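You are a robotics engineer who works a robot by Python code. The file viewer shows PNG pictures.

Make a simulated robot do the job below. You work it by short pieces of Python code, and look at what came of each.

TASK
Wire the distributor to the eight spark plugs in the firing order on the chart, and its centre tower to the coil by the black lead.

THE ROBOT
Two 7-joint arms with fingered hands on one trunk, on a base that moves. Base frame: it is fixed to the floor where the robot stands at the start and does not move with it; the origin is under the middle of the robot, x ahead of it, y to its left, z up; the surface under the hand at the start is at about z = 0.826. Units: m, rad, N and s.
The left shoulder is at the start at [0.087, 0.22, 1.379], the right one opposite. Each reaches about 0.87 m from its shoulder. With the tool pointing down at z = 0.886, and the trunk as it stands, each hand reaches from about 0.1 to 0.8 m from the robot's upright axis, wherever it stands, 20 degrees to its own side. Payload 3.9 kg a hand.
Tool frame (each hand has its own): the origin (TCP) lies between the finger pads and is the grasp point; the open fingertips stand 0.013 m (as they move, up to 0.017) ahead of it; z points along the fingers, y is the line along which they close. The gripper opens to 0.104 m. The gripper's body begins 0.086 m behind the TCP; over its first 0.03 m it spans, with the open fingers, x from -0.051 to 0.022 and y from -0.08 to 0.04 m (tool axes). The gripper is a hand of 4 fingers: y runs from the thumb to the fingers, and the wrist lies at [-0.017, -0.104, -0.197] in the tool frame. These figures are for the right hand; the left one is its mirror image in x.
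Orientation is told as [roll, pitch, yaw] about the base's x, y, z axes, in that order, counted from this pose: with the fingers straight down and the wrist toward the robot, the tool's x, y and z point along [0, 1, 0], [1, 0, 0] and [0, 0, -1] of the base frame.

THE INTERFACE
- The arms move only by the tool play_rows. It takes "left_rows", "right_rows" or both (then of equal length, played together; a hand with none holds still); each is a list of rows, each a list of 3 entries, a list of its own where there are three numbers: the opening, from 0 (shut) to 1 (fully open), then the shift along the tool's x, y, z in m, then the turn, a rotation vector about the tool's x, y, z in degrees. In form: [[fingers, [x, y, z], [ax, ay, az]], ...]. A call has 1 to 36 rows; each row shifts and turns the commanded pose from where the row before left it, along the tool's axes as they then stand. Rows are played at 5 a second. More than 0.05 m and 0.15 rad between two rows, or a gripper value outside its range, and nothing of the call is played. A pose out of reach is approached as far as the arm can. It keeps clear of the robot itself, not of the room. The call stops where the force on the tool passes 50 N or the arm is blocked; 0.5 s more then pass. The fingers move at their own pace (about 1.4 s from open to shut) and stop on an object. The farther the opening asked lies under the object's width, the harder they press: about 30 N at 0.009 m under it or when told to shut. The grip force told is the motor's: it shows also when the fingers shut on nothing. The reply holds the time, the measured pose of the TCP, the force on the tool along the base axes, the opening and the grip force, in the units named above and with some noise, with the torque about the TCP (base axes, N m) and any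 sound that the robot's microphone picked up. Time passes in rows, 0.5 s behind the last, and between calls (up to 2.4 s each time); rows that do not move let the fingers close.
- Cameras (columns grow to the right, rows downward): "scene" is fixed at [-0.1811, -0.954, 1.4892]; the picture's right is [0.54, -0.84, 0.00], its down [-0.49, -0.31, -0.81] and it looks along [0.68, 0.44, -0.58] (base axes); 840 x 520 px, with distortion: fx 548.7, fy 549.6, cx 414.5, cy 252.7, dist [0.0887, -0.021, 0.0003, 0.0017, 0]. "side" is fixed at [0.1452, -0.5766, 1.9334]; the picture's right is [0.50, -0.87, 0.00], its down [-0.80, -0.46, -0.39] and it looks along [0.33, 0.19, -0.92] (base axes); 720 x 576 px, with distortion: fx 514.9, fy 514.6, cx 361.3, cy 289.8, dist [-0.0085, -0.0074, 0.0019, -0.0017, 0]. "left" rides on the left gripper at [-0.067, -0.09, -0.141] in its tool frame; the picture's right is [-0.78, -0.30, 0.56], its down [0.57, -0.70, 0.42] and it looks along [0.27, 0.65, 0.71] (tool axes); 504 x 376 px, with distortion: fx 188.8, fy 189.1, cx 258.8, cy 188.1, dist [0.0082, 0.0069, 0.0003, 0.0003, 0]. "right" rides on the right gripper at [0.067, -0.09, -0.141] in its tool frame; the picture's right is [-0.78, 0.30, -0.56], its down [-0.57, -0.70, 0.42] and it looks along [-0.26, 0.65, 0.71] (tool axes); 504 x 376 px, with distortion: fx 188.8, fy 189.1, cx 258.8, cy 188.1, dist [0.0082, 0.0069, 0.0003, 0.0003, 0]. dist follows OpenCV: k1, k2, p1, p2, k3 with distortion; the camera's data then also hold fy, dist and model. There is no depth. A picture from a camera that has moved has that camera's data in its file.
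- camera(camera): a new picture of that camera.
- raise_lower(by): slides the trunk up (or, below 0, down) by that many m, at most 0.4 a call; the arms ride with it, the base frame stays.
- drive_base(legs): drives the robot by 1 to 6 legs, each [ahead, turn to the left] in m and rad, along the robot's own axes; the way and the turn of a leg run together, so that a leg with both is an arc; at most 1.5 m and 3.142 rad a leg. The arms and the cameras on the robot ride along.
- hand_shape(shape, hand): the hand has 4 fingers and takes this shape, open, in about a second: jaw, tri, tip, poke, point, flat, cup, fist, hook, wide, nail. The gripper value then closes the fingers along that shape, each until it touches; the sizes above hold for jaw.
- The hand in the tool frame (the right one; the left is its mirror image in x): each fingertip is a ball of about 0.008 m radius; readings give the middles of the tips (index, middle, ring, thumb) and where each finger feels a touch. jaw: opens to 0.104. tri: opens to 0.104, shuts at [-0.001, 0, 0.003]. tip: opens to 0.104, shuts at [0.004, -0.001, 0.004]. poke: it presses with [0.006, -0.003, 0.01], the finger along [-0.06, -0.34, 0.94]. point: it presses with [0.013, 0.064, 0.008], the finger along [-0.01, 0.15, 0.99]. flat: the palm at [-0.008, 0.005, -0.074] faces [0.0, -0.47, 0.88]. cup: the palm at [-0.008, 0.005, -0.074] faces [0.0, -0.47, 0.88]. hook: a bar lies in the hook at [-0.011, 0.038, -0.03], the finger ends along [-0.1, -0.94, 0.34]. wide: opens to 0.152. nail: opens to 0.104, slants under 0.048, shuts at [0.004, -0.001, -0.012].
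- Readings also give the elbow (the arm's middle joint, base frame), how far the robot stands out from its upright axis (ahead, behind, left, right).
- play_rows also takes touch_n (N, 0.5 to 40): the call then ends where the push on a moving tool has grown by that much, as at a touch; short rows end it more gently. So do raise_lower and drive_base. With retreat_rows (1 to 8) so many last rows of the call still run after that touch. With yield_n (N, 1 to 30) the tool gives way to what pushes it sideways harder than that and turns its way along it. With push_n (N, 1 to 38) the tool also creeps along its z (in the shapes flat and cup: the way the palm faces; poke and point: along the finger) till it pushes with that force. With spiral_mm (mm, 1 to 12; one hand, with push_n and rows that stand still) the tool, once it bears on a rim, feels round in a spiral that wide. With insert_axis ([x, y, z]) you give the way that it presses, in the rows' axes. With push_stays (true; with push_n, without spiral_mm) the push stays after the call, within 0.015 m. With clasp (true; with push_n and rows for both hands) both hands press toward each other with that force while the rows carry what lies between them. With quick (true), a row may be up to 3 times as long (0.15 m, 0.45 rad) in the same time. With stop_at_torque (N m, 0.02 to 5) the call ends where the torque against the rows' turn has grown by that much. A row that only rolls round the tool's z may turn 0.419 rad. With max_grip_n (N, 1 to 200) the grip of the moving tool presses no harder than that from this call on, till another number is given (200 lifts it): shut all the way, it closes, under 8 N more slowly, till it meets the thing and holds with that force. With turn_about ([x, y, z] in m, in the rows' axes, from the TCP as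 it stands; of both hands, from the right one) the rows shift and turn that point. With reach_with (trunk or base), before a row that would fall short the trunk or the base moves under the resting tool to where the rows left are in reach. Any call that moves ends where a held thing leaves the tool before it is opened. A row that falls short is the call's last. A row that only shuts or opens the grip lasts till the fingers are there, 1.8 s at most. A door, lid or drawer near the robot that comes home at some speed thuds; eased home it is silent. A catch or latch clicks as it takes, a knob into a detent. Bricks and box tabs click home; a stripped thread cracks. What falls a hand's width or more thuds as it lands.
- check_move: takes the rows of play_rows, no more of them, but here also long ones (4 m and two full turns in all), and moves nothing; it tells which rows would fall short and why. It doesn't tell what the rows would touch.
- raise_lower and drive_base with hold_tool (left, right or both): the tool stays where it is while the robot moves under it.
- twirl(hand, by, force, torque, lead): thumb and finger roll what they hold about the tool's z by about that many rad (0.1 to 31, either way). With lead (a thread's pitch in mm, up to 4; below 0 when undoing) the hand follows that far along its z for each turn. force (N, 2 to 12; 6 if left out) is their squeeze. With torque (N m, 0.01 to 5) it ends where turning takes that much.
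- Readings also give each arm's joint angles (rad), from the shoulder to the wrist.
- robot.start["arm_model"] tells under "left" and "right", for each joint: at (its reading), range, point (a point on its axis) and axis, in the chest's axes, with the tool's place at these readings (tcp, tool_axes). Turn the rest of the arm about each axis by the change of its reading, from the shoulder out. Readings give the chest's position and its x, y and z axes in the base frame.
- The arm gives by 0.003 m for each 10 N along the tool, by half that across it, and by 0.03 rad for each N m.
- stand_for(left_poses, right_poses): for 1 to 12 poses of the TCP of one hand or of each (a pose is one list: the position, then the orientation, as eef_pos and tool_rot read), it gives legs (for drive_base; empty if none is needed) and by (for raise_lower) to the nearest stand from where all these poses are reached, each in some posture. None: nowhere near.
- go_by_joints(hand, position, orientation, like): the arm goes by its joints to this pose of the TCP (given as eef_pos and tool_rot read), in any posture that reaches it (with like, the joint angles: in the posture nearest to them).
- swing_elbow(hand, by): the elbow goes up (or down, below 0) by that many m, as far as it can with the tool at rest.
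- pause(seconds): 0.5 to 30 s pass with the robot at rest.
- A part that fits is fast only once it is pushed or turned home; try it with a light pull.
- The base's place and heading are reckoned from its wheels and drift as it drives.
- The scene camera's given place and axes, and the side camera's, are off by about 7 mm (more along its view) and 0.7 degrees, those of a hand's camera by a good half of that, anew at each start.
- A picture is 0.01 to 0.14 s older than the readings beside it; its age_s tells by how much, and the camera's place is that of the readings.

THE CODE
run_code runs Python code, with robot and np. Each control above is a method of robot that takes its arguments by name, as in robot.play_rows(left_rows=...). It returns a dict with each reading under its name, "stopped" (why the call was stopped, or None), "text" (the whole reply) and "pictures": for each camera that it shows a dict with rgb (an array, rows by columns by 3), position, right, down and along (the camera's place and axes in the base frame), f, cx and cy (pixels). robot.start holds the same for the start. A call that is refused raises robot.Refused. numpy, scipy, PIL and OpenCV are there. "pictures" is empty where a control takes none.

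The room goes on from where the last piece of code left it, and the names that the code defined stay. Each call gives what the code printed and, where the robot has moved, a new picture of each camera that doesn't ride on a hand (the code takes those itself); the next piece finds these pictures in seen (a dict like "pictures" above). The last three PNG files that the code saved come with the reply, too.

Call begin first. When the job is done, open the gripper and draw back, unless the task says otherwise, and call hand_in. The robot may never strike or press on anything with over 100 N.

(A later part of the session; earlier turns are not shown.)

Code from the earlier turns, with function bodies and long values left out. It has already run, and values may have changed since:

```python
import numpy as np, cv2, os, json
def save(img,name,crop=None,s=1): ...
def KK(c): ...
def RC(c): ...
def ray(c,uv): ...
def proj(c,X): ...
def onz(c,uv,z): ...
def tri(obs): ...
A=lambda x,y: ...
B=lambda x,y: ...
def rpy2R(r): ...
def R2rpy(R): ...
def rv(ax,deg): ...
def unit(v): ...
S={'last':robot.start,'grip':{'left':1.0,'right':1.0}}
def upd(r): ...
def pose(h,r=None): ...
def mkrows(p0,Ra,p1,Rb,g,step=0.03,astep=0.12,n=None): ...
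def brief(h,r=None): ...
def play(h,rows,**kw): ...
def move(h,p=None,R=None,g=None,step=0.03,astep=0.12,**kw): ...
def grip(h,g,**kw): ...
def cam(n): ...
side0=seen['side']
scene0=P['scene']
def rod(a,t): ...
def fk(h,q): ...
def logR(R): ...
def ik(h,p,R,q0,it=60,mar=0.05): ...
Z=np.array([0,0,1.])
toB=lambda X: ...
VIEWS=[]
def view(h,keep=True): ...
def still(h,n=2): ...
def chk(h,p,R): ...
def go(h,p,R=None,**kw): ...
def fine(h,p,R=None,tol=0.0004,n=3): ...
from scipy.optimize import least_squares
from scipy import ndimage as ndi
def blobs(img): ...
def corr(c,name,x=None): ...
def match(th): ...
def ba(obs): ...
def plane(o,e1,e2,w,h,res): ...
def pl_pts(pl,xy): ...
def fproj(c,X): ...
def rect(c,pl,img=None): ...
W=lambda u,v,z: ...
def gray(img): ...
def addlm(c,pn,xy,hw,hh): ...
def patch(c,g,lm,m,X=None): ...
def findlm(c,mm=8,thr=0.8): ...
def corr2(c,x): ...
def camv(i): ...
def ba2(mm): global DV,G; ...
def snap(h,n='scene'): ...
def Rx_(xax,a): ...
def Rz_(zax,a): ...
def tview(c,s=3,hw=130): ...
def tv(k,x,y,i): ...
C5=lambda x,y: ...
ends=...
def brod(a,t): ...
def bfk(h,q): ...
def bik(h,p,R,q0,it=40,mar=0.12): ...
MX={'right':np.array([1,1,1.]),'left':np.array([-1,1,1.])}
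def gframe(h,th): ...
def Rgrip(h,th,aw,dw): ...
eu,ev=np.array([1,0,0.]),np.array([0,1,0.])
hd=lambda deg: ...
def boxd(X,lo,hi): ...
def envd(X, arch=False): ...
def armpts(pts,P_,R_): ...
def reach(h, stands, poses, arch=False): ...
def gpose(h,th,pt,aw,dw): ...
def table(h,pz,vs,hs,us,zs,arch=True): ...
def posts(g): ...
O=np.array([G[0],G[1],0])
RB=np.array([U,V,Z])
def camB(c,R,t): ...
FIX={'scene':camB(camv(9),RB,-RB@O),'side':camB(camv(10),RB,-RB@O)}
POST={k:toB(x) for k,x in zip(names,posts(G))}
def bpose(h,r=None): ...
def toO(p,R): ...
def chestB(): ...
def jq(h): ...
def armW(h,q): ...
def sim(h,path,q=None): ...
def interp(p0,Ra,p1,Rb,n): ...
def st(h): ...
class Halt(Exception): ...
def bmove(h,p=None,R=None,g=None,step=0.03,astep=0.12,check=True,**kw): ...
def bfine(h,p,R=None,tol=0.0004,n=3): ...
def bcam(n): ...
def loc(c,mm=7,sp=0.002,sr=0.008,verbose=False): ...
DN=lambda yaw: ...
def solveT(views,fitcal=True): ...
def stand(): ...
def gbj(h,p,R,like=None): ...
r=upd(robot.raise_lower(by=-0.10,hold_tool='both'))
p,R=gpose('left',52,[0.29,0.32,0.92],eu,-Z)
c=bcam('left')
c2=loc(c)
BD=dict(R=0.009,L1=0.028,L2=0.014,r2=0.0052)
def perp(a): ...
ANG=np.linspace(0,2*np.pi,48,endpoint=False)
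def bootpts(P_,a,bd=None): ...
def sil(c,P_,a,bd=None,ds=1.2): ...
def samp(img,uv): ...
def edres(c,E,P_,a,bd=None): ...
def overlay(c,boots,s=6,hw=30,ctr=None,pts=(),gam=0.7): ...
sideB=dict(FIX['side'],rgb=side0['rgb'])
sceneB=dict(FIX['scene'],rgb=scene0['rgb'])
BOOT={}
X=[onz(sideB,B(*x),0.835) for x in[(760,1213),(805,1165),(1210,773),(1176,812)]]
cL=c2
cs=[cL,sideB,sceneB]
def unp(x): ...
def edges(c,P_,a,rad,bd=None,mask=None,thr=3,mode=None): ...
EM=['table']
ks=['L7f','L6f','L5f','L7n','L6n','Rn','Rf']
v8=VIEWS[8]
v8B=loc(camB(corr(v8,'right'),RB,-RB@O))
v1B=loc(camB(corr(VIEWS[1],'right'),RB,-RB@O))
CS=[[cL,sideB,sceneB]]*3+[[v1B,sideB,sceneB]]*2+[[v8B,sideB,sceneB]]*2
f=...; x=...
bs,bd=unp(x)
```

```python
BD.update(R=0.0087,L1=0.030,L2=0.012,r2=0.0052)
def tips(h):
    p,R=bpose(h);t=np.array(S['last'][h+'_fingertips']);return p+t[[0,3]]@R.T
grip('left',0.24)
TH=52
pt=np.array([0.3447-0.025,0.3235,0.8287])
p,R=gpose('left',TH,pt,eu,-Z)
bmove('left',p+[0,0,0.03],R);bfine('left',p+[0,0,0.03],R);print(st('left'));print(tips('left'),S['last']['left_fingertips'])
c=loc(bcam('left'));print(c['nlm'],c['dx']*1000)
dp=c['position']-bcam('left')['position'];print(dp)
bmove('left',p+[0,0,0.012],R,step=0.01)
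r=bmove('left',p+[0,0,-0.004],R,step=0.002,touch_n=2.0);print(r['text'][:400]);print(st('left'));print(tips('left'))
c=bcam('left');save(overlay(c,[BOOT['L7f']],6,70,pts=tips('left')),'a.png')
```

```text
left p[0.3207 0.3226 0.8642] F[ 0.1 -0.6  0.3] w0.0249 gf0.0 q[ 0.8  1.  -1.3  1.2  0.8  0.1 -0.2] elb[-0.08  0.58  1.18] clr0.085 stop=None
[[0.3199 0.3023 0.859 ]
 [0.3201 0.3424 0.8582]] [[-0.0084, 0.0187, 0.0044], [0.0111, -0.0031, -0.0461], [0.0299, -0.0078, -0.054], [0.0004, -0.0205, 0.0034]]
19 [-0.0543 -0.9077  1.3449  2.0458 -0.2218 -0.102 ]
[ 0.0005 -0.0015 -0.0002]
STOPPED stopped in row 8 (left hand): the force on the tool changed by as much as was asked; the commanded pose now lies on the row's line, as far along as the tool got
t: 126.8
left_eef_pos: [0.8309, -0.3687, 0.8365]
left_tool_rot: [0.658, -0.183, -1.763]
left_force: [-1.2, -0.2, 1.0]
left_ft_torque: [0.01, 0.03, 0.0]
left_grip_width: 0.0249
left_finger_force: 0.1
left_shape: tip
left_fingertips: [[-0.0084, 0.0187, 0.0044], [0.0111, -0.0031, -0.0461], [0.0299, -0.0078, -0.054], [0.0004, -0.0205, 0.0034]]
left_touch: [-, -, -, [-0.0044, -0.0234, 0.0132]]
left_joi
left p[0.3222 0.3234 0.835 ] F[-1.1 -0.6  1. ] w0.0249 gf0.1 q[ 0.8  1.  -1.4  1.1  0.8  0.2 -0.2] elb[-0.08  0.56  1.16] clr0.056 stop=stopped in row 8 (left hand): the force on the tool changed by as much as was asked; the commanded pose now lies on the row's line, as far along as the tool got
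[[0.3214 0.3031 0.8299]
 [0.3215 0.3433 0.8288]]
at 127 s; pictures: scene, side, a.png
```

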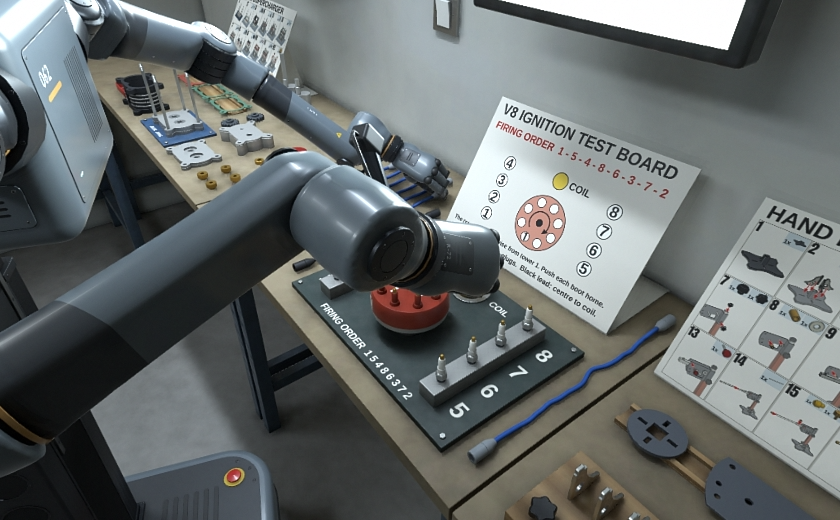

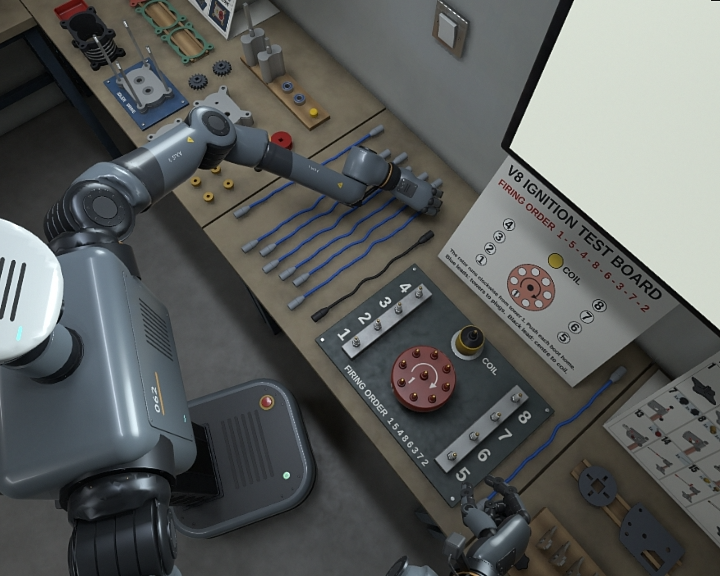

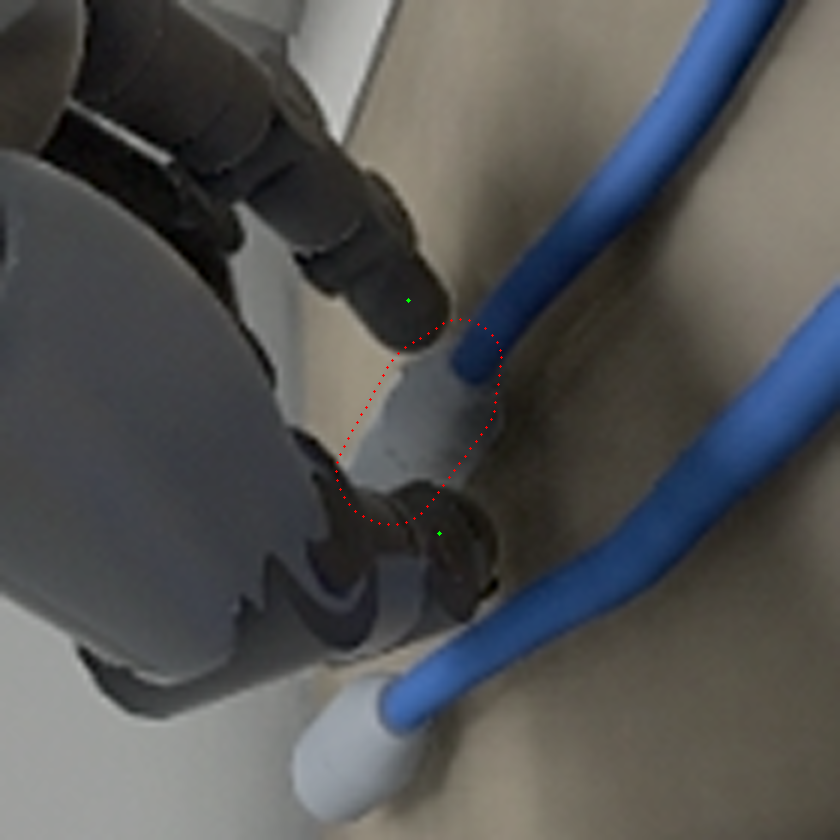

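```python
def fing(h):
    r=S['last'];return f"tips {r[h+'_fingertips'][0]} {r[h+'_fingertips'][3]} touch {r.get(h+'_touch')}"
r=grip('left',0.0,max_grip_n=10);still('left');print(st('left'));print(fing('left'))
c1=bcam('left')
r=grip('left',0.0,max_grip_n=25);still('left',4);print(st('left'));print(fing('left'))
c2=bcam('left')
p,R=bpose('left');bmove('left',p+[0,0,0.03],R,step=0.008);still('left');print(st('left'));print(fing('left'))
c3=bcam('left')
save(np.hstack([overlay(c,[],5,50,ctr=c['tp']) for c in(c1,c2,c3)]),'a.png')
```

```text
left p[0.3216 0.3233 0.8348] F[0.6 0.  0.2] w0.0122 gf10.0 q[ 0.8  1.  -1.4  1.1  0.8  0.2 -0.2] elb[-0.08  0.56  1.16] clr0.055 stop=None
tips [-0.0087, 0.012, 0.004] [0.0017, -0.0134, 0.0031] touch [[-0.0068, 0.0082, 0.0041], None, None, [-0.0009, -0.0086, 0.0034]]
left p[0.3217 0.3235 0.8348] F[-0.2  0.8 -0.4] w0.0091 gf25.3 q[ 0.8  1.  -1.4  1.1  0.8  0.2 -0.2] elb[-0.08  0.56  1.16] clr0.055 stop=None
tips [-0.0086, 0.0119, 0.0035] [0.0032, -0.0115, 0.0018] touch [[-0.0063, 0.0083, 0.0046], None, None, [0.0002, -0.0082, 0.0043]]
left p[0.3201 0.3214 0.8657] F[0.2 0.8 0. ] w0.0092 gf25.1 q[ 0.8  1.  -1.4  1.2  0.8  0.1 -0.2] elb[-0.08  0.58  1.18] clr0.086 stop=None
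tips [-0.0082, 0.013, 0.0043] [0.0008, -0.0129, 0.0034] touch [[-0.0067, 0.0081, 0.0042], None, None, [-0.0015, -0.0075, 0.0046]]
at 132 s; pictures: scene, side, a.png
```

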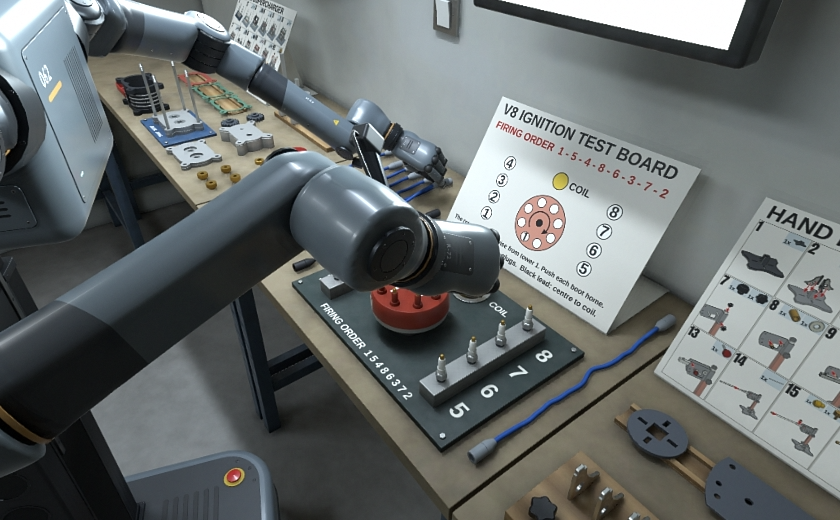

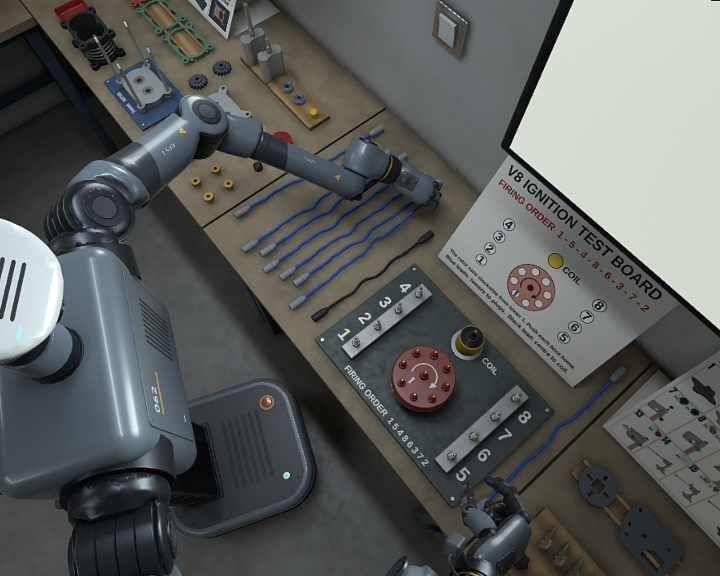

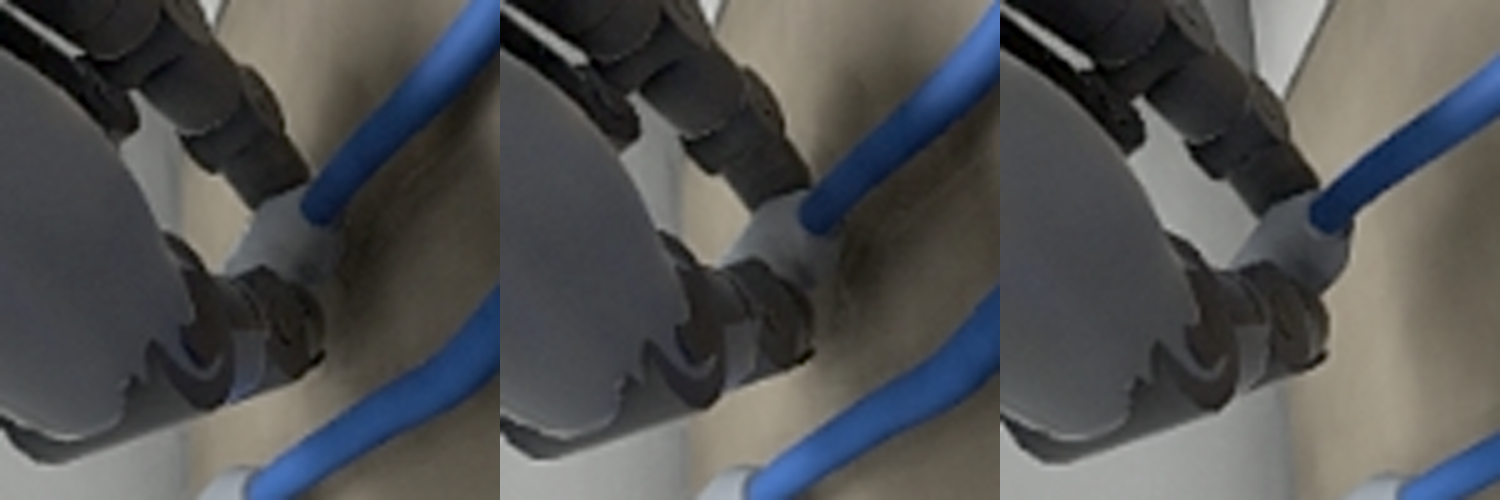

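```python
p,R=bpose('left')
bmove('left',[0.27,0.323,0.98],R,step=0.02);still('left');print(st('left'));print(fing('left'));c1=bcam('left')
bmove('left',[0.17,0.323,1.10],R,step=0.02);still('left');print(st('left'));print(fing('left'));c2=bcam('left')
bmove('right',[-0.08,-0.3,1.12],DN(-20))
save(np.hstack([c1['rgb'],c2['rgb']]),'a.png',s=1.5)
```

```text
left p[0.2717 0.3221 0.9767] F[ 0.4 -0.4 -0.6] w0.0097 gf25.2 q[ 0.7  1.3 -1.1  1.7  0.7 -0.1 -0.1] elb[-0.11  0.65  1.23] clr0.158 stop=None
tips [-0.0082, 0.013, 0.0043] [-0.0024, -0.0132, 0.003] touch [[-0.007, 0.0077, 0.004], None, None, [-0.0034, -0.008, 0.0039]]
left p[0.1712 0.3233 1.1012] F[ 0.3 -0.1 -0.1] w0.0096 gf24.5 q[ 0.5  1.8 -0.8  2.2  0.6 -0.3  0.2] elb[-0.18  0.7   1.33] clr0.239 stop=None
tips [-0.0082, 0.0119, 0.0048] [0.0001, -0.012, 0.003] touch [[-0.0071, 0.0081, 0.0039], None, None, [-0.0019, -0.008, 0.0044]]
at 139 s; pictures: scene, side, a.png
```

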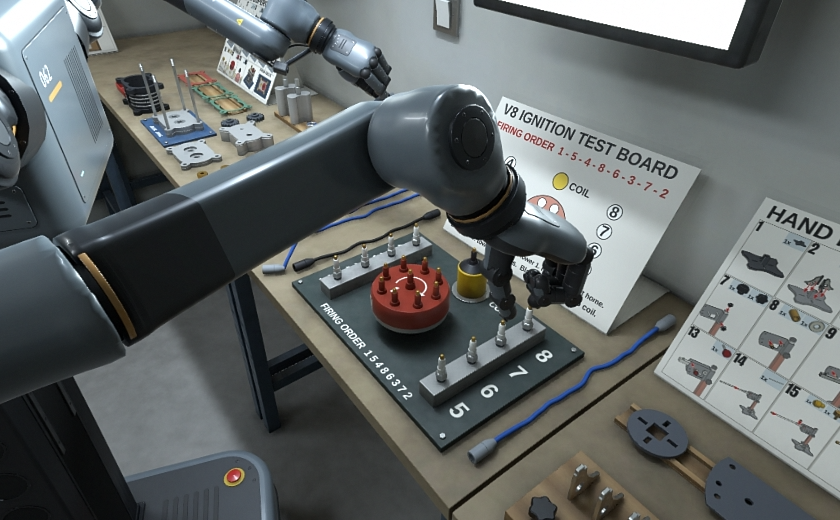

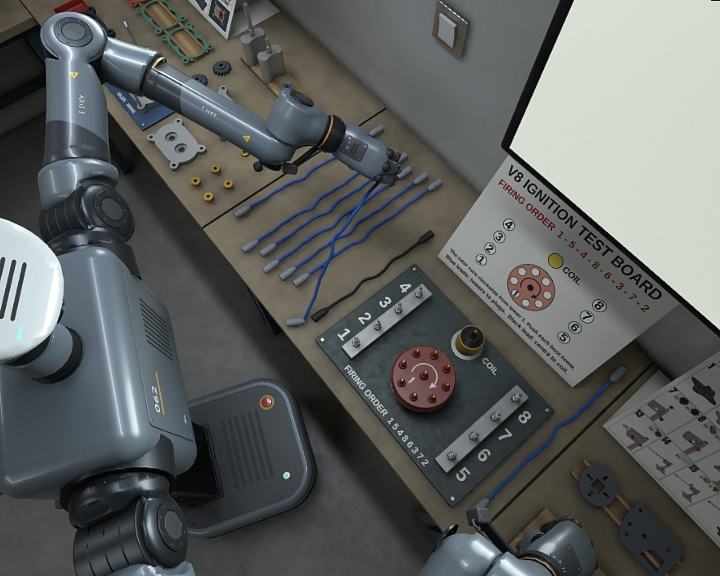

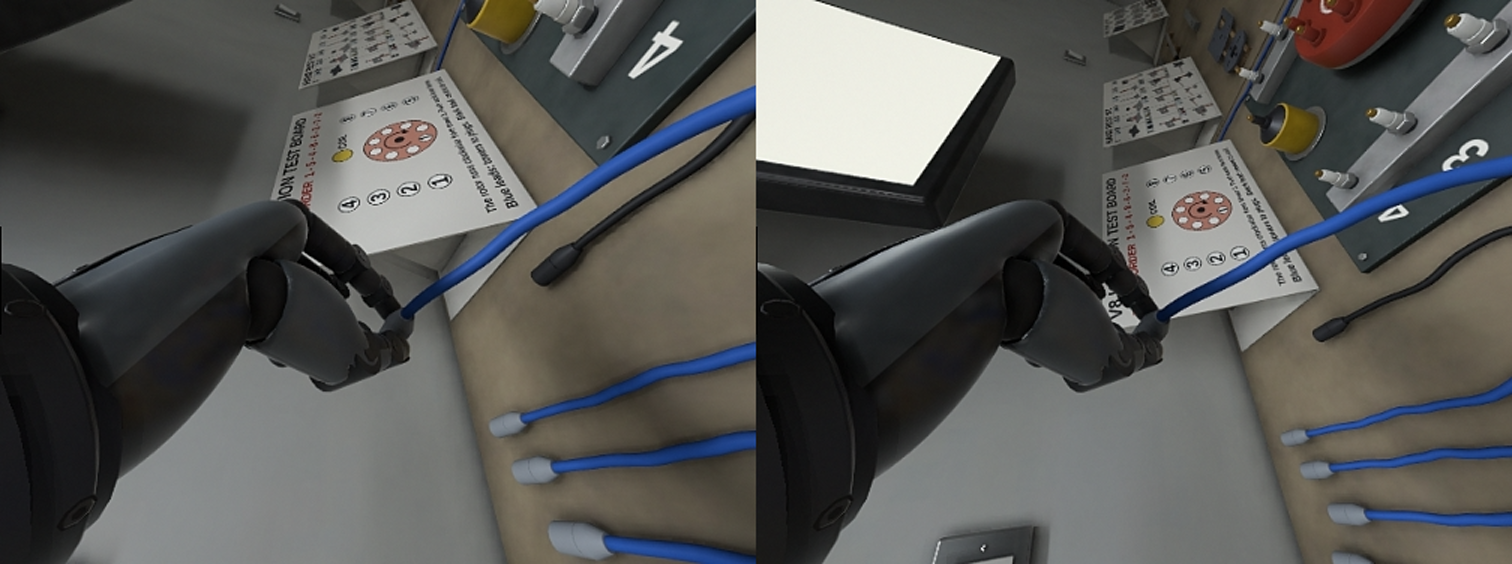

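```python
print(st('right'))
PARK=(np.array([-0.2,-0.3,0.96]),Rgrip('right',45,-Z,hd(40)))
print(reach('right',[stand()],[PARK]))
bmove('right',*PARK);print(st('right'))
r=upd(robot.swing_elbow(hand='right',by=-0.15));print(st('right'))
c=bcam('scene');save(c['rgb'],'a.png',(220,30,480,300),3)
c=bcam('right');save(c['rgb'],'b.png',s=2)
```

```text
right p[-0.0809 -0.3015  1.1207] F[-0.1  0.3 -1.1] w0.0182 gf0.1 q[ 0.2  1.5 -0.1  2.   1.2 -1.1  0.6] elb[-0.53 -0.25  1.27] clr0.321 stop=None
(array([[0.359]]), array([[[-0.3083,  2.1188, -0.4832,  2.1543,  2.4794,  0.2947,  0.5433]]]))
right p[-0.1971 -0.2976  0.9588] F[-0.4  0.8 -0.2] w0.0182 gf0.1 q[-0.6  0.9  0.3  2.2  0.9 -0.7  1.2] elb[-0.68 -0.13  1.13] clr0.235 stop=None
right p[-0.1975 -0.2977  0.9581] F[ 1.2  0.  -0.6] w0.0182 gf0.1 q[-0.2  0.1  0.6  2.2  0.7 -1.3  0.6] elb[-0.54 -0.01  0.99] clr0.234 stop=None
at 144 s; pictures: scene, side, a.png, b.png
```

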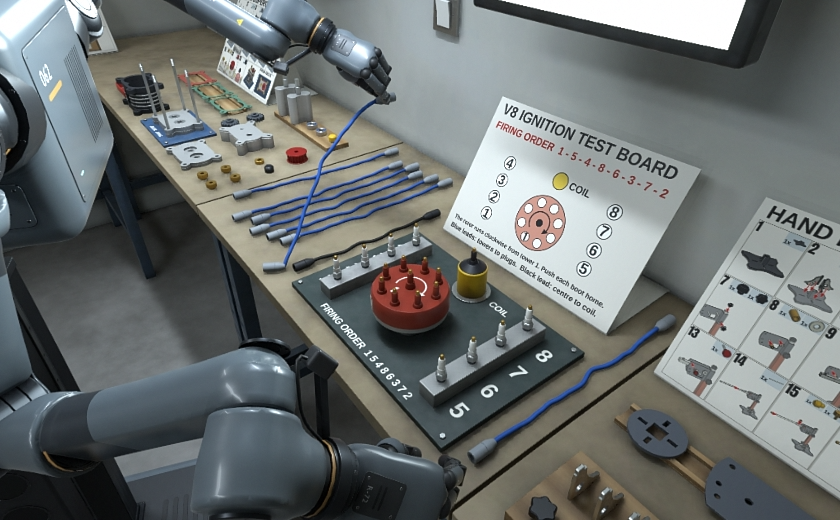

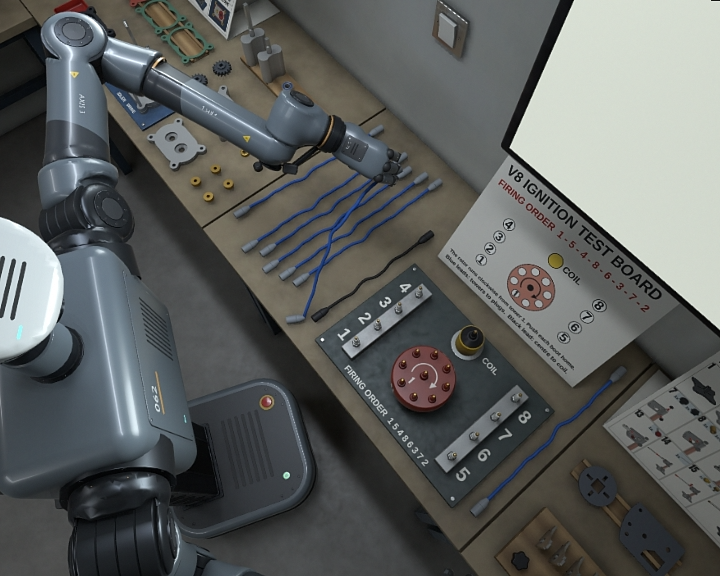

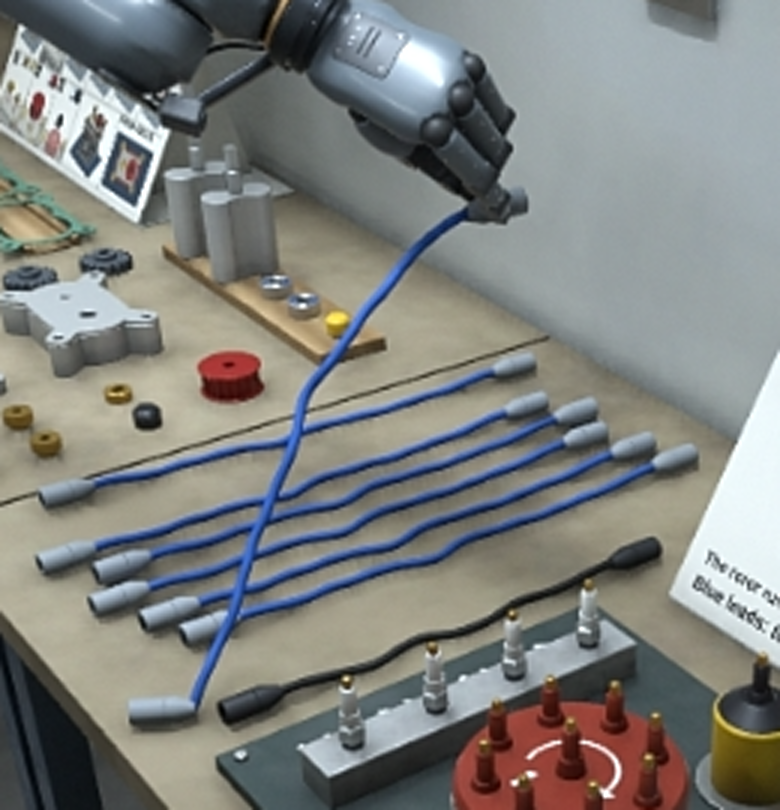

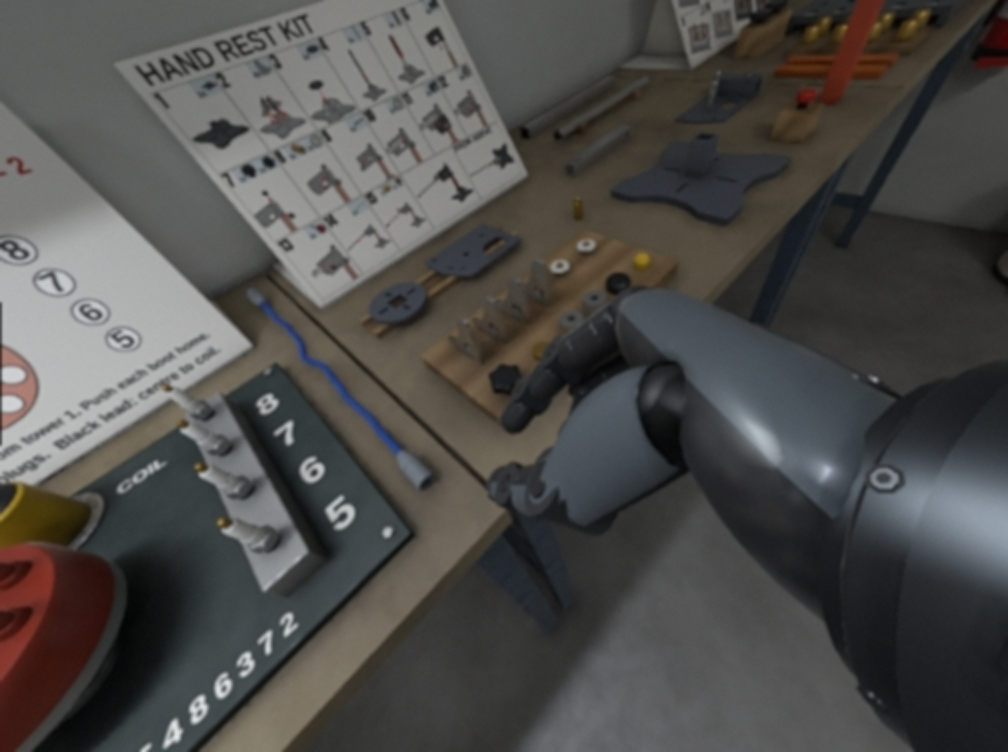

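```python
def chain(pts,n=4):
    out=[]
    for (a,ra),(b,rb) in zip(pts[:-1],pts[1:]):
        for s in np.linspace(0,1,n): out.append([*(np.array(a)*(1-s)+np.array(b)*s),ra*(1-s)+rb*s])
    return out
def handmodel(op=0.0):
    return np.array(chain([((0.0084,0.0145+op,0.0044),.008),((0.0109,0.024+op*.8,-0.0097),.0095),((0.0114,0.0345+op*.5,-0.0323),.011),((0.012,0.026,-0.08),.012),((0.0,-0.06,-0.125),.022)],5)+[[0.0084,0.016+op,0.012,.003],[0.003,-0.017-op,0.0115,.003]]
    +chain([((0.0005,-0.0145-op,0.0033),.008),((0.002,-0.024-op*.8,-0.0163),.0105),((0.0035,-0.034-op*.4,-0.0506),.013),((0.003,-0.025,-0.085),.016)],5)
    +chain([((-0.012,0.028,-0.08),.012),((-0.0115,0.0328,-0.0275),.0125),((-0.0101,0,-0.0275),.011),((-0.011,-0.0037,-0.0452),.008)],5)
    +chain([((-0.025,-0.06,-0.125),.022),((-0.036,0.026,-0.078),.012),((-0.0313,0.0244,-0.0329),.0125),((-0.028,-0.006,-0.0375),.011),((-0.03,-0.008,-0.054),.008)],5)
    +chain([((-0.017,-0.065,-0.145),.04),((-0.017,-0.104,-0.197),.05)],3)+chain([((0.069,-0.099,-0.148),.017),((0.02,-0.075,-0.155),.012)],4))
HM=handmodel(0.002)
def cyl(X,c,r,ztop): 
    a=np.linalg.norm(X[:,:2]-np.array(c[:2]),axis=1)-r;b=X[:,2]-ztop;return np.hypot(np.maximum(a,0),np.maximum(b,0))+np.minimum(np.maximum(a,b),0)
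def handclr(h,p,R,target,booted,HM_=None):
    H=HM if HM_ is None else HM_;X=p+(H[:,:3]*MX[h])@R.T;D={}
    D['cap']=cyl(X,[0,0],0.064,0.907);D['coilb']=cyl(X,[0.14,0],0.025,0.903);D['railL']=boxd(X,[-0.085,0.133,0.8],[0.15,0.167,0.857]);D['railR']=boxd(X,[-0.085,-0.167,0.8],[0.15,-0.133,0.857])
    D['chart']=np.maximum((X-[0.24,0,0.83])@np.array([-0.858,0,0.513]),boxd(X,[0.24,-0.215,0.8],[0.45,0.205,1.085]))
    for k,q in POST.items():
        if k==target: continue
        D[k]=np.minimum(cyl(X,q,0.009,q[2]+0.02),cyl(X,q,0.004,q[2]+0.06)) if k in booted else cyl(X,q,0.005,q[2]+0.003)
    m={k:(d-H[:,3]).min() for k,d in D.items()};k=min(m,key=m.get);return m[k],k
def dirtable(tgt,booted,hs=('left','right'),ths=(52,30),dz=0.004):
    for h in hs:
        for th in ths:
            print(f'{tgt:4s} {h:5s} {th}',' '.join(f"{handclr(h,*gpose(h,th,POST[tgt]+[0,0,dz],-Z,hd(d)),tgt,booted)[0]*1000:4.0f}" for d in range(-180,180,15)))
print(' '*13,' '.join(f'{d:4d}' for d in range(-180,180,15)))
done=[]
for t in['t4','t5','t3','t6','c','t7','t2','t8','t1']:
    dirtable(t,done);done.append(t)
```

```text
-180 -165 -150 -135 -120 -105  -90  -75  -60  -45  -30  -15    0   15   30   45   60   75   90  105  120  135  150  165
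t4   left  52    3    7    8    5    4    4    7    2   -2   -4   -6  -11   -8  -12  -11  -11  -15  -11   -6   -6   -7   -3    1    1
t4   left  30    3    6    8    6    5    8   11   12   10    8    7    4    4   -0   -3   -3   -1    1    4    7    6    6    5    3
t4   right 52    5    8    7    3    1    1   -3   -7   -6   -6  -11  -15  -11  -11  -12   -8  -11   -6   -4   -2    2    7    4    4
t4   right 30    6    8    6    3    3    5    6    6    7    4    1   -1   -3   -3   -0    4    4    7    8   10   12   11    8    5
t5   left  52   -2   -9  -11  -11   -5  -14  -16  -18  -14  -11  -14  -11  -11  -15  -11   -6   -6   -7   -3    1    1    3    6    3
t5   left  30   -6   -9  -14  -10   -4  -11   -8  -12  -13  -11  -13  -10   -6   -1    1    4    7    6    6    5    3    3    6   -0
t5   right 52   -3  -10  -14  -11  -14  -18  -16  -14  -15  -11  -11  -12   -8  -11   -6   -4   -2    2    7    4    4    5    6    2
t5   right 30   -6  -10  -13  -11  -13  -12   -8  -11   -4  -10  -14   -9   -6   -0    6    8   10   12   11    8    5    6    6    0
t3   left  52  -11  -14  -10   -3    2    6    5    4    4    7    2   -2   -4   -6  -11   -8  -12  -11  -14  -15  -15  -16  -18  -14
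t3   left  30  -11  -13  -10   -6    0    6    6    5    8   11   12   10    8    6   -0   -6   -9  -14  -10   -4  -11   -8  -12  -13
t3   right 52  -11  -11   -9   -2    3    6    3    1    1   -3   -7   -6   -6  -11  -15  -11  -11  -14  -13  -15  -18  -16  -14   -5
t3   right 30  -10  -14   -9   -6   -0    6    3    3    5    6    6    7    4    1   -1   -6  -10  -13  -11  -13  -12   -8  -11   -4
t6   left  52  -11   -5  -14  -16  -18  -15  -13  -14  -11  -11  -15  -11   -6   -6   -7   -3    1    1    3    6    3   -2   -9  -11
t6   left  30  -10   -4  -11   -8  -12  -13  -11  -13  -10   -6   -1    1    4    7    6    6    5    3    3    6   -0   -6   -9  -14
t6   right 52  -11  -14  -18  -16  -15  -15  -14  -11  -12   -8  -11   -6   -4   -2    2    7    4    4    5    6    2   -3  -10  -14
t6   right 30  -11  -13  -12   -8  -11   -5  -10  -14   -9   -6   -0    6    8   10   12   11    8    5    6    6    0   -6  -10  -13
c    left  52  -15  -19  -15  -15  -19  -15  -15  -19  -12   -7   -7  -10   -7   -7  -10   -7  -11  -11  -12  -16  -15  -15  -19  -15
c    left  30  -10  -14  -11  -10  -14  -11  -10  -14   -9   -6    3    7    8    8    1   -8   -7   -2  -10  -14  -11  -10  -14  -11
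c    right 52  -15  -15  -19  -15  -15  -16  -12  -11  -11   -7  -10   -7   -7  -10   -7   -7  -12  -19  -15  -15  -19  -15  -15  -19
c    right 30  -10  -11  -14  -10  -11  -14  -10   -2   -7   -8    1    8    8    7    3   -6   -9  -14  -10  -11  -14  -10  -11  -14
t7   left  52  -16  -18  -15  -13  -16  -15  -15  -19  -14   -6   -6   -7   -3    1    1    3    6    3   -2   -9  -11  -11   -5  -14
t7   left  30   -8  -12  -13  -13  -15  -16  -11  -18   -9   -6   -1    6    6    5    3    3    6   -0   -6   -9  -14  -10   -4  -11
t7   right 52  -16  -15  -19  -15  -15  -16  -12  -11  -11   -4   -2    2    7    4    4    5    6    2   -3  -10  -14  -11  -14  -18
t7   right 30   -8  -11  -18  -11  -16  -15  -13   -9  -12   -8    1    6   11    8    5    6    6    0   -6  -10  -13  -11  -13  -12
t2   left  52  -16  -18  -14  -11  -14  -10   -3    2    6    5    4    4    7    2   -2   -4  -11  -11  -12  -16  -15  -15  -19  -15
t2   left  30   -8  -12  -13  -11  -13  -10   -6    0    6    6    5    8   11    6    1   -8  -12   -9  -13  -15  -16  -11  -18  -11
t2   right 52  -16  -14   -5  -11  -11   -9   -2    3    6    3    1    1   -3   -7   -6   -6  -14  -19  -15  -15  -16  -13  -15  -18
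t2   right 30   -8  -11   -4  -10  -14   -9   -6   -0    6    3    3    5    6    6   -1   -6   -9  -18  -11  -16  -15  -13  -13  -12
t8   left  52  -13  -16  -15  -15  -19  -15  -13   -6   -7   -3    1    1    3    6    3   -2   -9  -11  -11   -5  -14  -16  -18  -15
t8   left  30  -13  -15  -16  -11  -18  -11   -8   -1    5    6    5    3    3    6   -0   -6   -9  -14  -10   -4  -11   -8  -12  -13
t8   right 52  -15  -15  -16  -13  -15  -11  -14   -8    2    7    4    4    5    6    2   -3  -10  -14  -11  -14  -18  -16  -15  -19
t8   right 30  -11  -16  -15  -13  -11  -12   -8    1    6   11    8    5    6    6    0   -6  -10  -13  -11  -13  -12   -8  -11  -18
t1   left  52  -15  -19  -15  -16  -18  -14  -11  -14  -10   -3    2    3   -2   -9  -11  -11   -5  -14  -16  -18  -15  -13  -16  -15
t1   left  30  -11  -18  -11   -8  -12  -13  -11  -13  -10   -6    0   -0   -6   -9  -14  -10   -4  -11   -8  -12  -13  -13  -15  -16
t1   right 52  -13  -15  -18  -16  -14   -5  -11  -11   -9   -2    3    2   -3  -10  -14  -11  -14  -18  -16  -15  -19  -15  -15  -16
t1   right 30  -13  -13  -12   -8  -11   -4  -10  -14   -9   -6   -0    0   -6  -10  -13  -11  -13  -12   -8  -11  -18  -11  -16  -15
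at 144 s; pictures: none, as the robot has not moved
```

```python
p,R=bpose('left')
bmove('left',[0.14,0.323,1.2],R,step=0.015);print(st('left'))
bmove('left',[0.14,0.323,1.30],R,step=0.015);upd(robot.pause(seconds=3));print(st('left'));print(fing('left'))
```

```text
left p[0.1389 0.3226 1.1992] F[ 0.5  0.4 -1.6] w0.0095 gf24.8 q[ 0.7  2.  -0.7  2.4  1.2 -0.3  0. ] elb[-0.23  0.69  1.4 ] clr0.255 stop=None
left p[0.1401 0.3231 1.303 ] F[ 0.3 -0.1 -0.1] w0.0001 gf25.3 q[ 0.9  2.  -0.5  2.3  1.8 -0.6 -0.3] elb[-0.23  0.69  1.4 ] clr0.255 stop=None
tips [-0.0066, -0.0079, -0.002] [0.0052, 0.0054, -0.0027] touch None
at 151 s; pictures: scene, side
```

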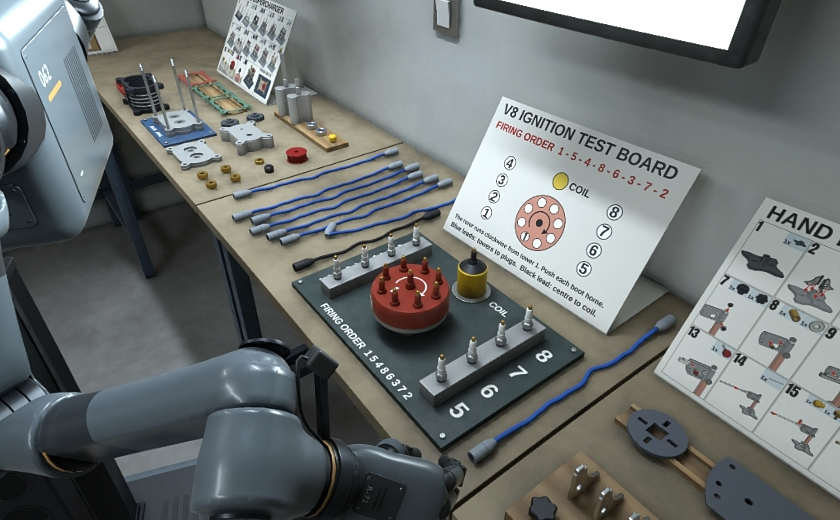

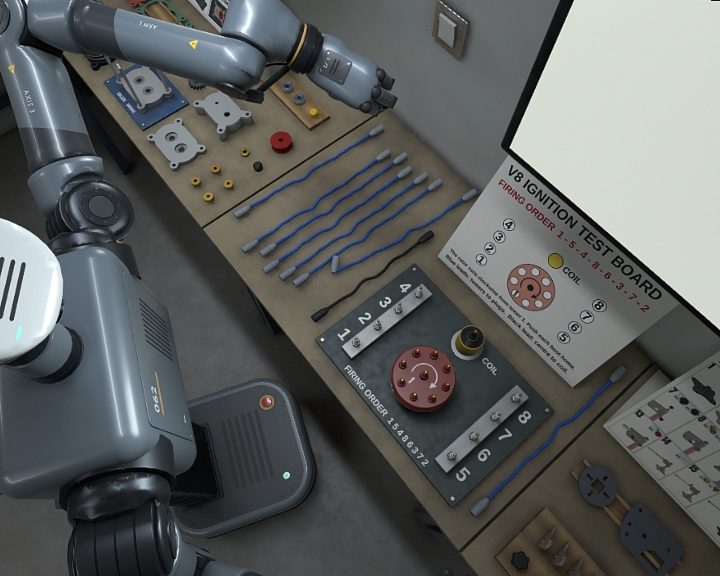

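```python
print(S['last']['text'][-700:])
MISHAP=['t~150s: lead L7 slipped from left tip pinch (25 N) at z 1.3, fell on table']
grip('left',0.24)
bmove('left',[0.2,0.33,1.10],R);bmove('left',[0.22,0.33,1.0],R);still('left');print(st('left'))
c=loc(bcam('left'));save(c['rgb'],'a.png',s=2)
c=bcam('side');save(np.hstack([side0['rgb'][110:340,220:500],c['rgb'][110:340,220:500]]),'b.png',s=2.5)
```

```text
0.767, 0.124, -1.425]
right_force: [0.3, 0.0, 0.5]
right_mean force: [0.05, -0.02, 0.04]
right_ft_torque: [-0.01, 0.03, -0.05]
right_grip_width: 0.0182
right_finger_force: 0.1
right_shape: tip
right_fingertips: [[0.0084, 0.0159, 0.004], [-0.011, -0.0037, -0.0452], [-0.0301, -0.008, -0.0537], [0.0007, -0.0177, 0.0028]]
right_joint angles: [-0.215, 0.141, 0.564, 2.164, 0.705, -1.297, 0.6]
right_elbow: [-0.0939, -0.3795, 0.9938]
trunk travel left (down, up): [-0.727, 0.213]
robot x, y, heading: [0.065, -0.1474, -0.707]
stands out: [0.575, 0.235, 0.564, 0.533]
chest position: [0.0648, -0.1505, 1.2759]
chest axes: [[0.7597, -0.6503, -0.0001], [0.6503, 0.7597, 0.0], [0.0001, 0.0, 1.0]]
heard: thud
left p[0.2208 0.3303 0.9988] F[-0.7  0.4  0. ] w0.0269 gf0.0 q[ 0.4  1.4 -0.8  2.   0.6 -0.3 -0. ] elb[-0.15  0.68  1.23] clr0.195 stop=None
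at 156 s; pictures: scene, side, a.png, b.png
```

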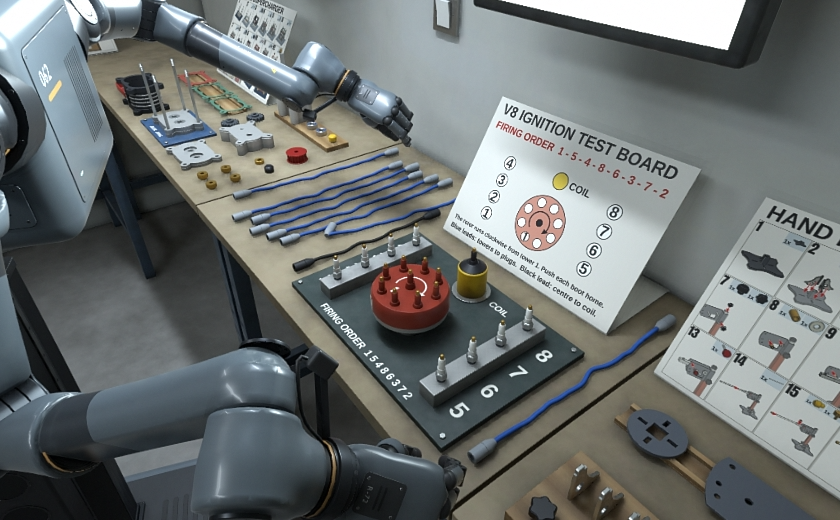

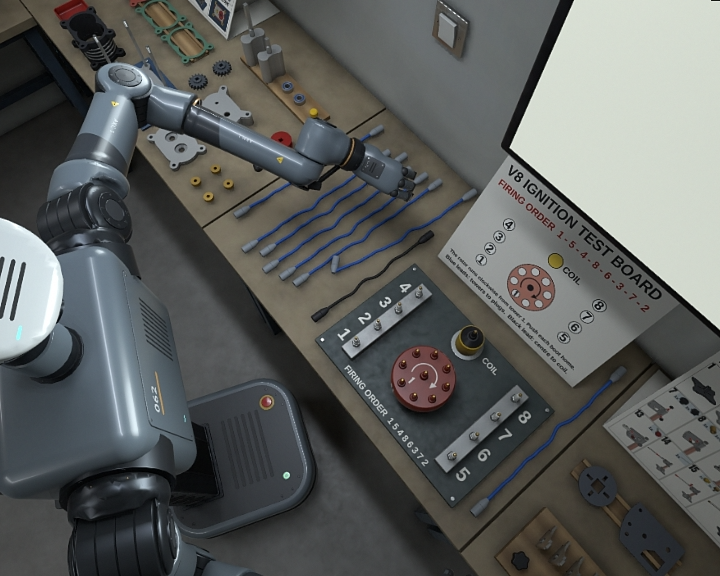

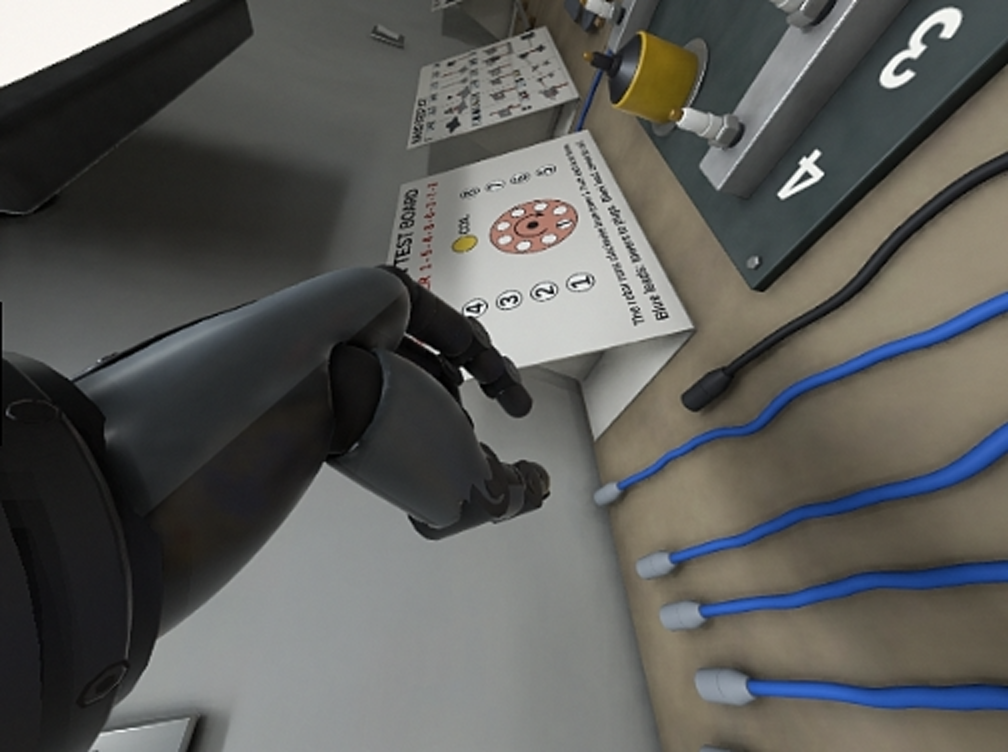

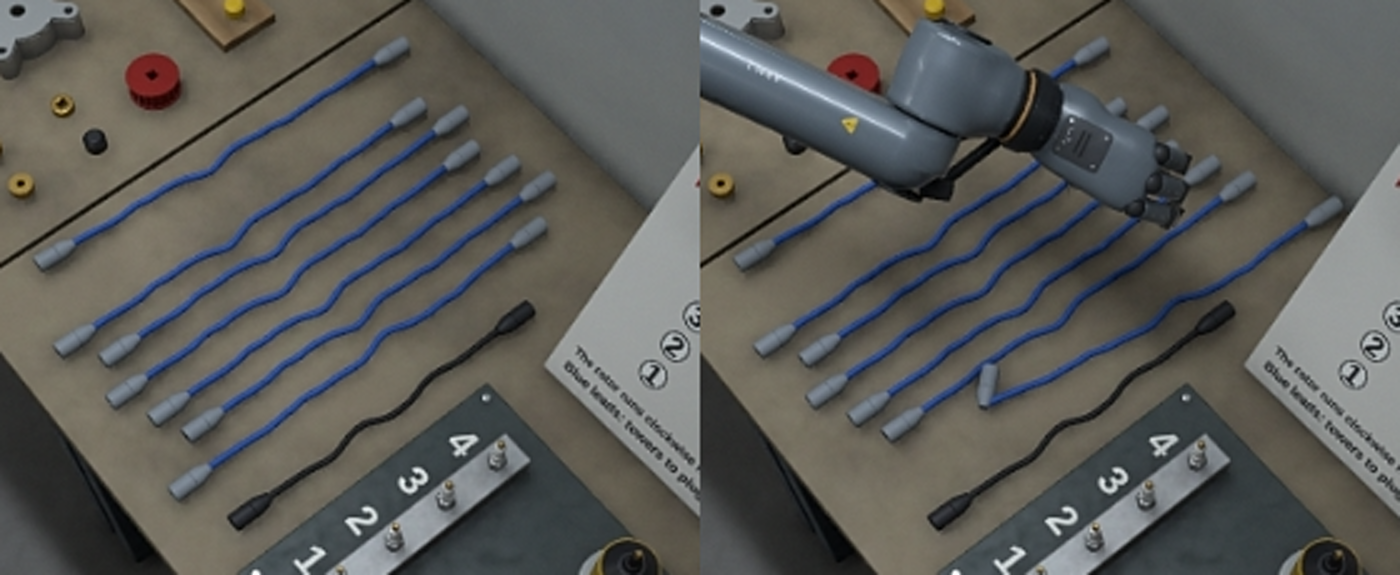

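```python
ZT=0.8275
def fittable(cs,P_,a,z=None,rads=(4,3,2,1.5),mode='table'):
    EM[0]=mode;z=ZT if z is None else z;x=np.array([P_[0],P_[1],np.arctan2(a[1],a[0])]);mk=lambda x:(np.array([x[0],x[1],z]),np.array([np.cos(x[2]),np.sin(x[2]),0]))
    for rad in rads:
        E=[edges(c,*mk(x),rad) for c in cs]
        x=least_squares(lambda x:np.concatenate([edres(c,e,*mk(x)) for c,e in zip(cs,E)])/0.3,x,loss='cauchy',x_scale=0.001).x
    return mk(x)
BD.update(R=0.0084)
cs=[bcam('side'),loc(bcam('left'))]
X0=onz(cs[0],(475.2,192),ZT);X1=onz(cs[0],(463,199.5),ZT)
b=fittable(cs,X0,unit(X0-X1));print(b);BOOT['L7f']=b
save(np.hstack([overlay(c,[b],6,25) for c in cs]),'a.png')
def pickpose(h,b,th,s=0.025,dz=0.002):
    return gpose(h,th,b[0]-s*b[1]+[0,0,dz],b[1],-Z)
p,R=pickpose('left',b,48);print(reach('left',[stand()],[(p,R)]))
X=p+(HM[:,:3]*MX['left'])@R.T;print('wall',(0.43-X[:,0]-HM[:,3]).min(),'chart side',(X[:,1]-HM[:,3]).min(),'low',np.sort(X[:,2]-HM[:,3])[:8],X[-4,2]-0.017)
```

```text
(array([0.4377, 0.2802, 0.8275]), array([ 0.9991, -0.0415,  0.    ]))
(array([[-1.028]]), array([[[ 1.0809,  0.4551, -2.4456,  0.35  ,  1.4889,  0.5468,  0.0717]]]))
wall 0.0009372188374448635 chart side 0.23574779553771794 low [0.8184 0.8215 0.8216 0.8219 0.8238 0.8241 0.8261 0.8263] 0.8620016915547959
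at 156 s; pictures: a.png
```

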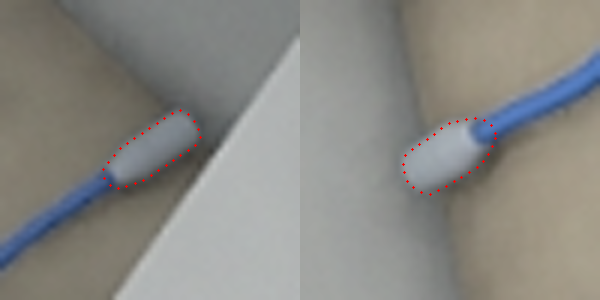

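```python
b=fittable(cs,*BOOT['L6f']);print(b);BOOT['L6f']=b
p,R=pickpose('left',b,50);print(reach('left',[stand()],[(p,R)]))
grip('left',0.23)
bmove('left',p+[-0.01,0,0.05],R);bfine('left',p+[0,0,0.025],R);print(st('left'))
c0=bcam('left');c=loc(c0);print(c['nlm'],c['dx']*1000)
b2=fittable([c0],*b);print('in own camera frame',b2)
save(overlay(c0,[b2],6,60,pts=tips('left')),'a.png')
```

```text
(array([0.3905, 0.3582, 0.8275]), array([ 1.    , -0.0077,  0.    ]))
(array([[0.529]]), array([[[ 0.6605,  0.6319, -0.363 ,  0.7582,  1.7109, -0.5674, -1.9092]]]))
left p[0.367  0.3596 0.8605] F[0.9 0.2 1.1] w0.0248 gf0.0 q[ 1.   0.9 -1.8  0.9  0.9  0.4 -0. ] elb[-0.05  0.53  1.19] clr0.079 stop=None
0 [0. 0. 0. 0. 0. 0.]
in own camera frame (array([0.391 , 0.3596, 0.8275]), array([ 0.9998, -0.0222,  0.    ]))
at 160 s; pictures: scene, side, a.png
```

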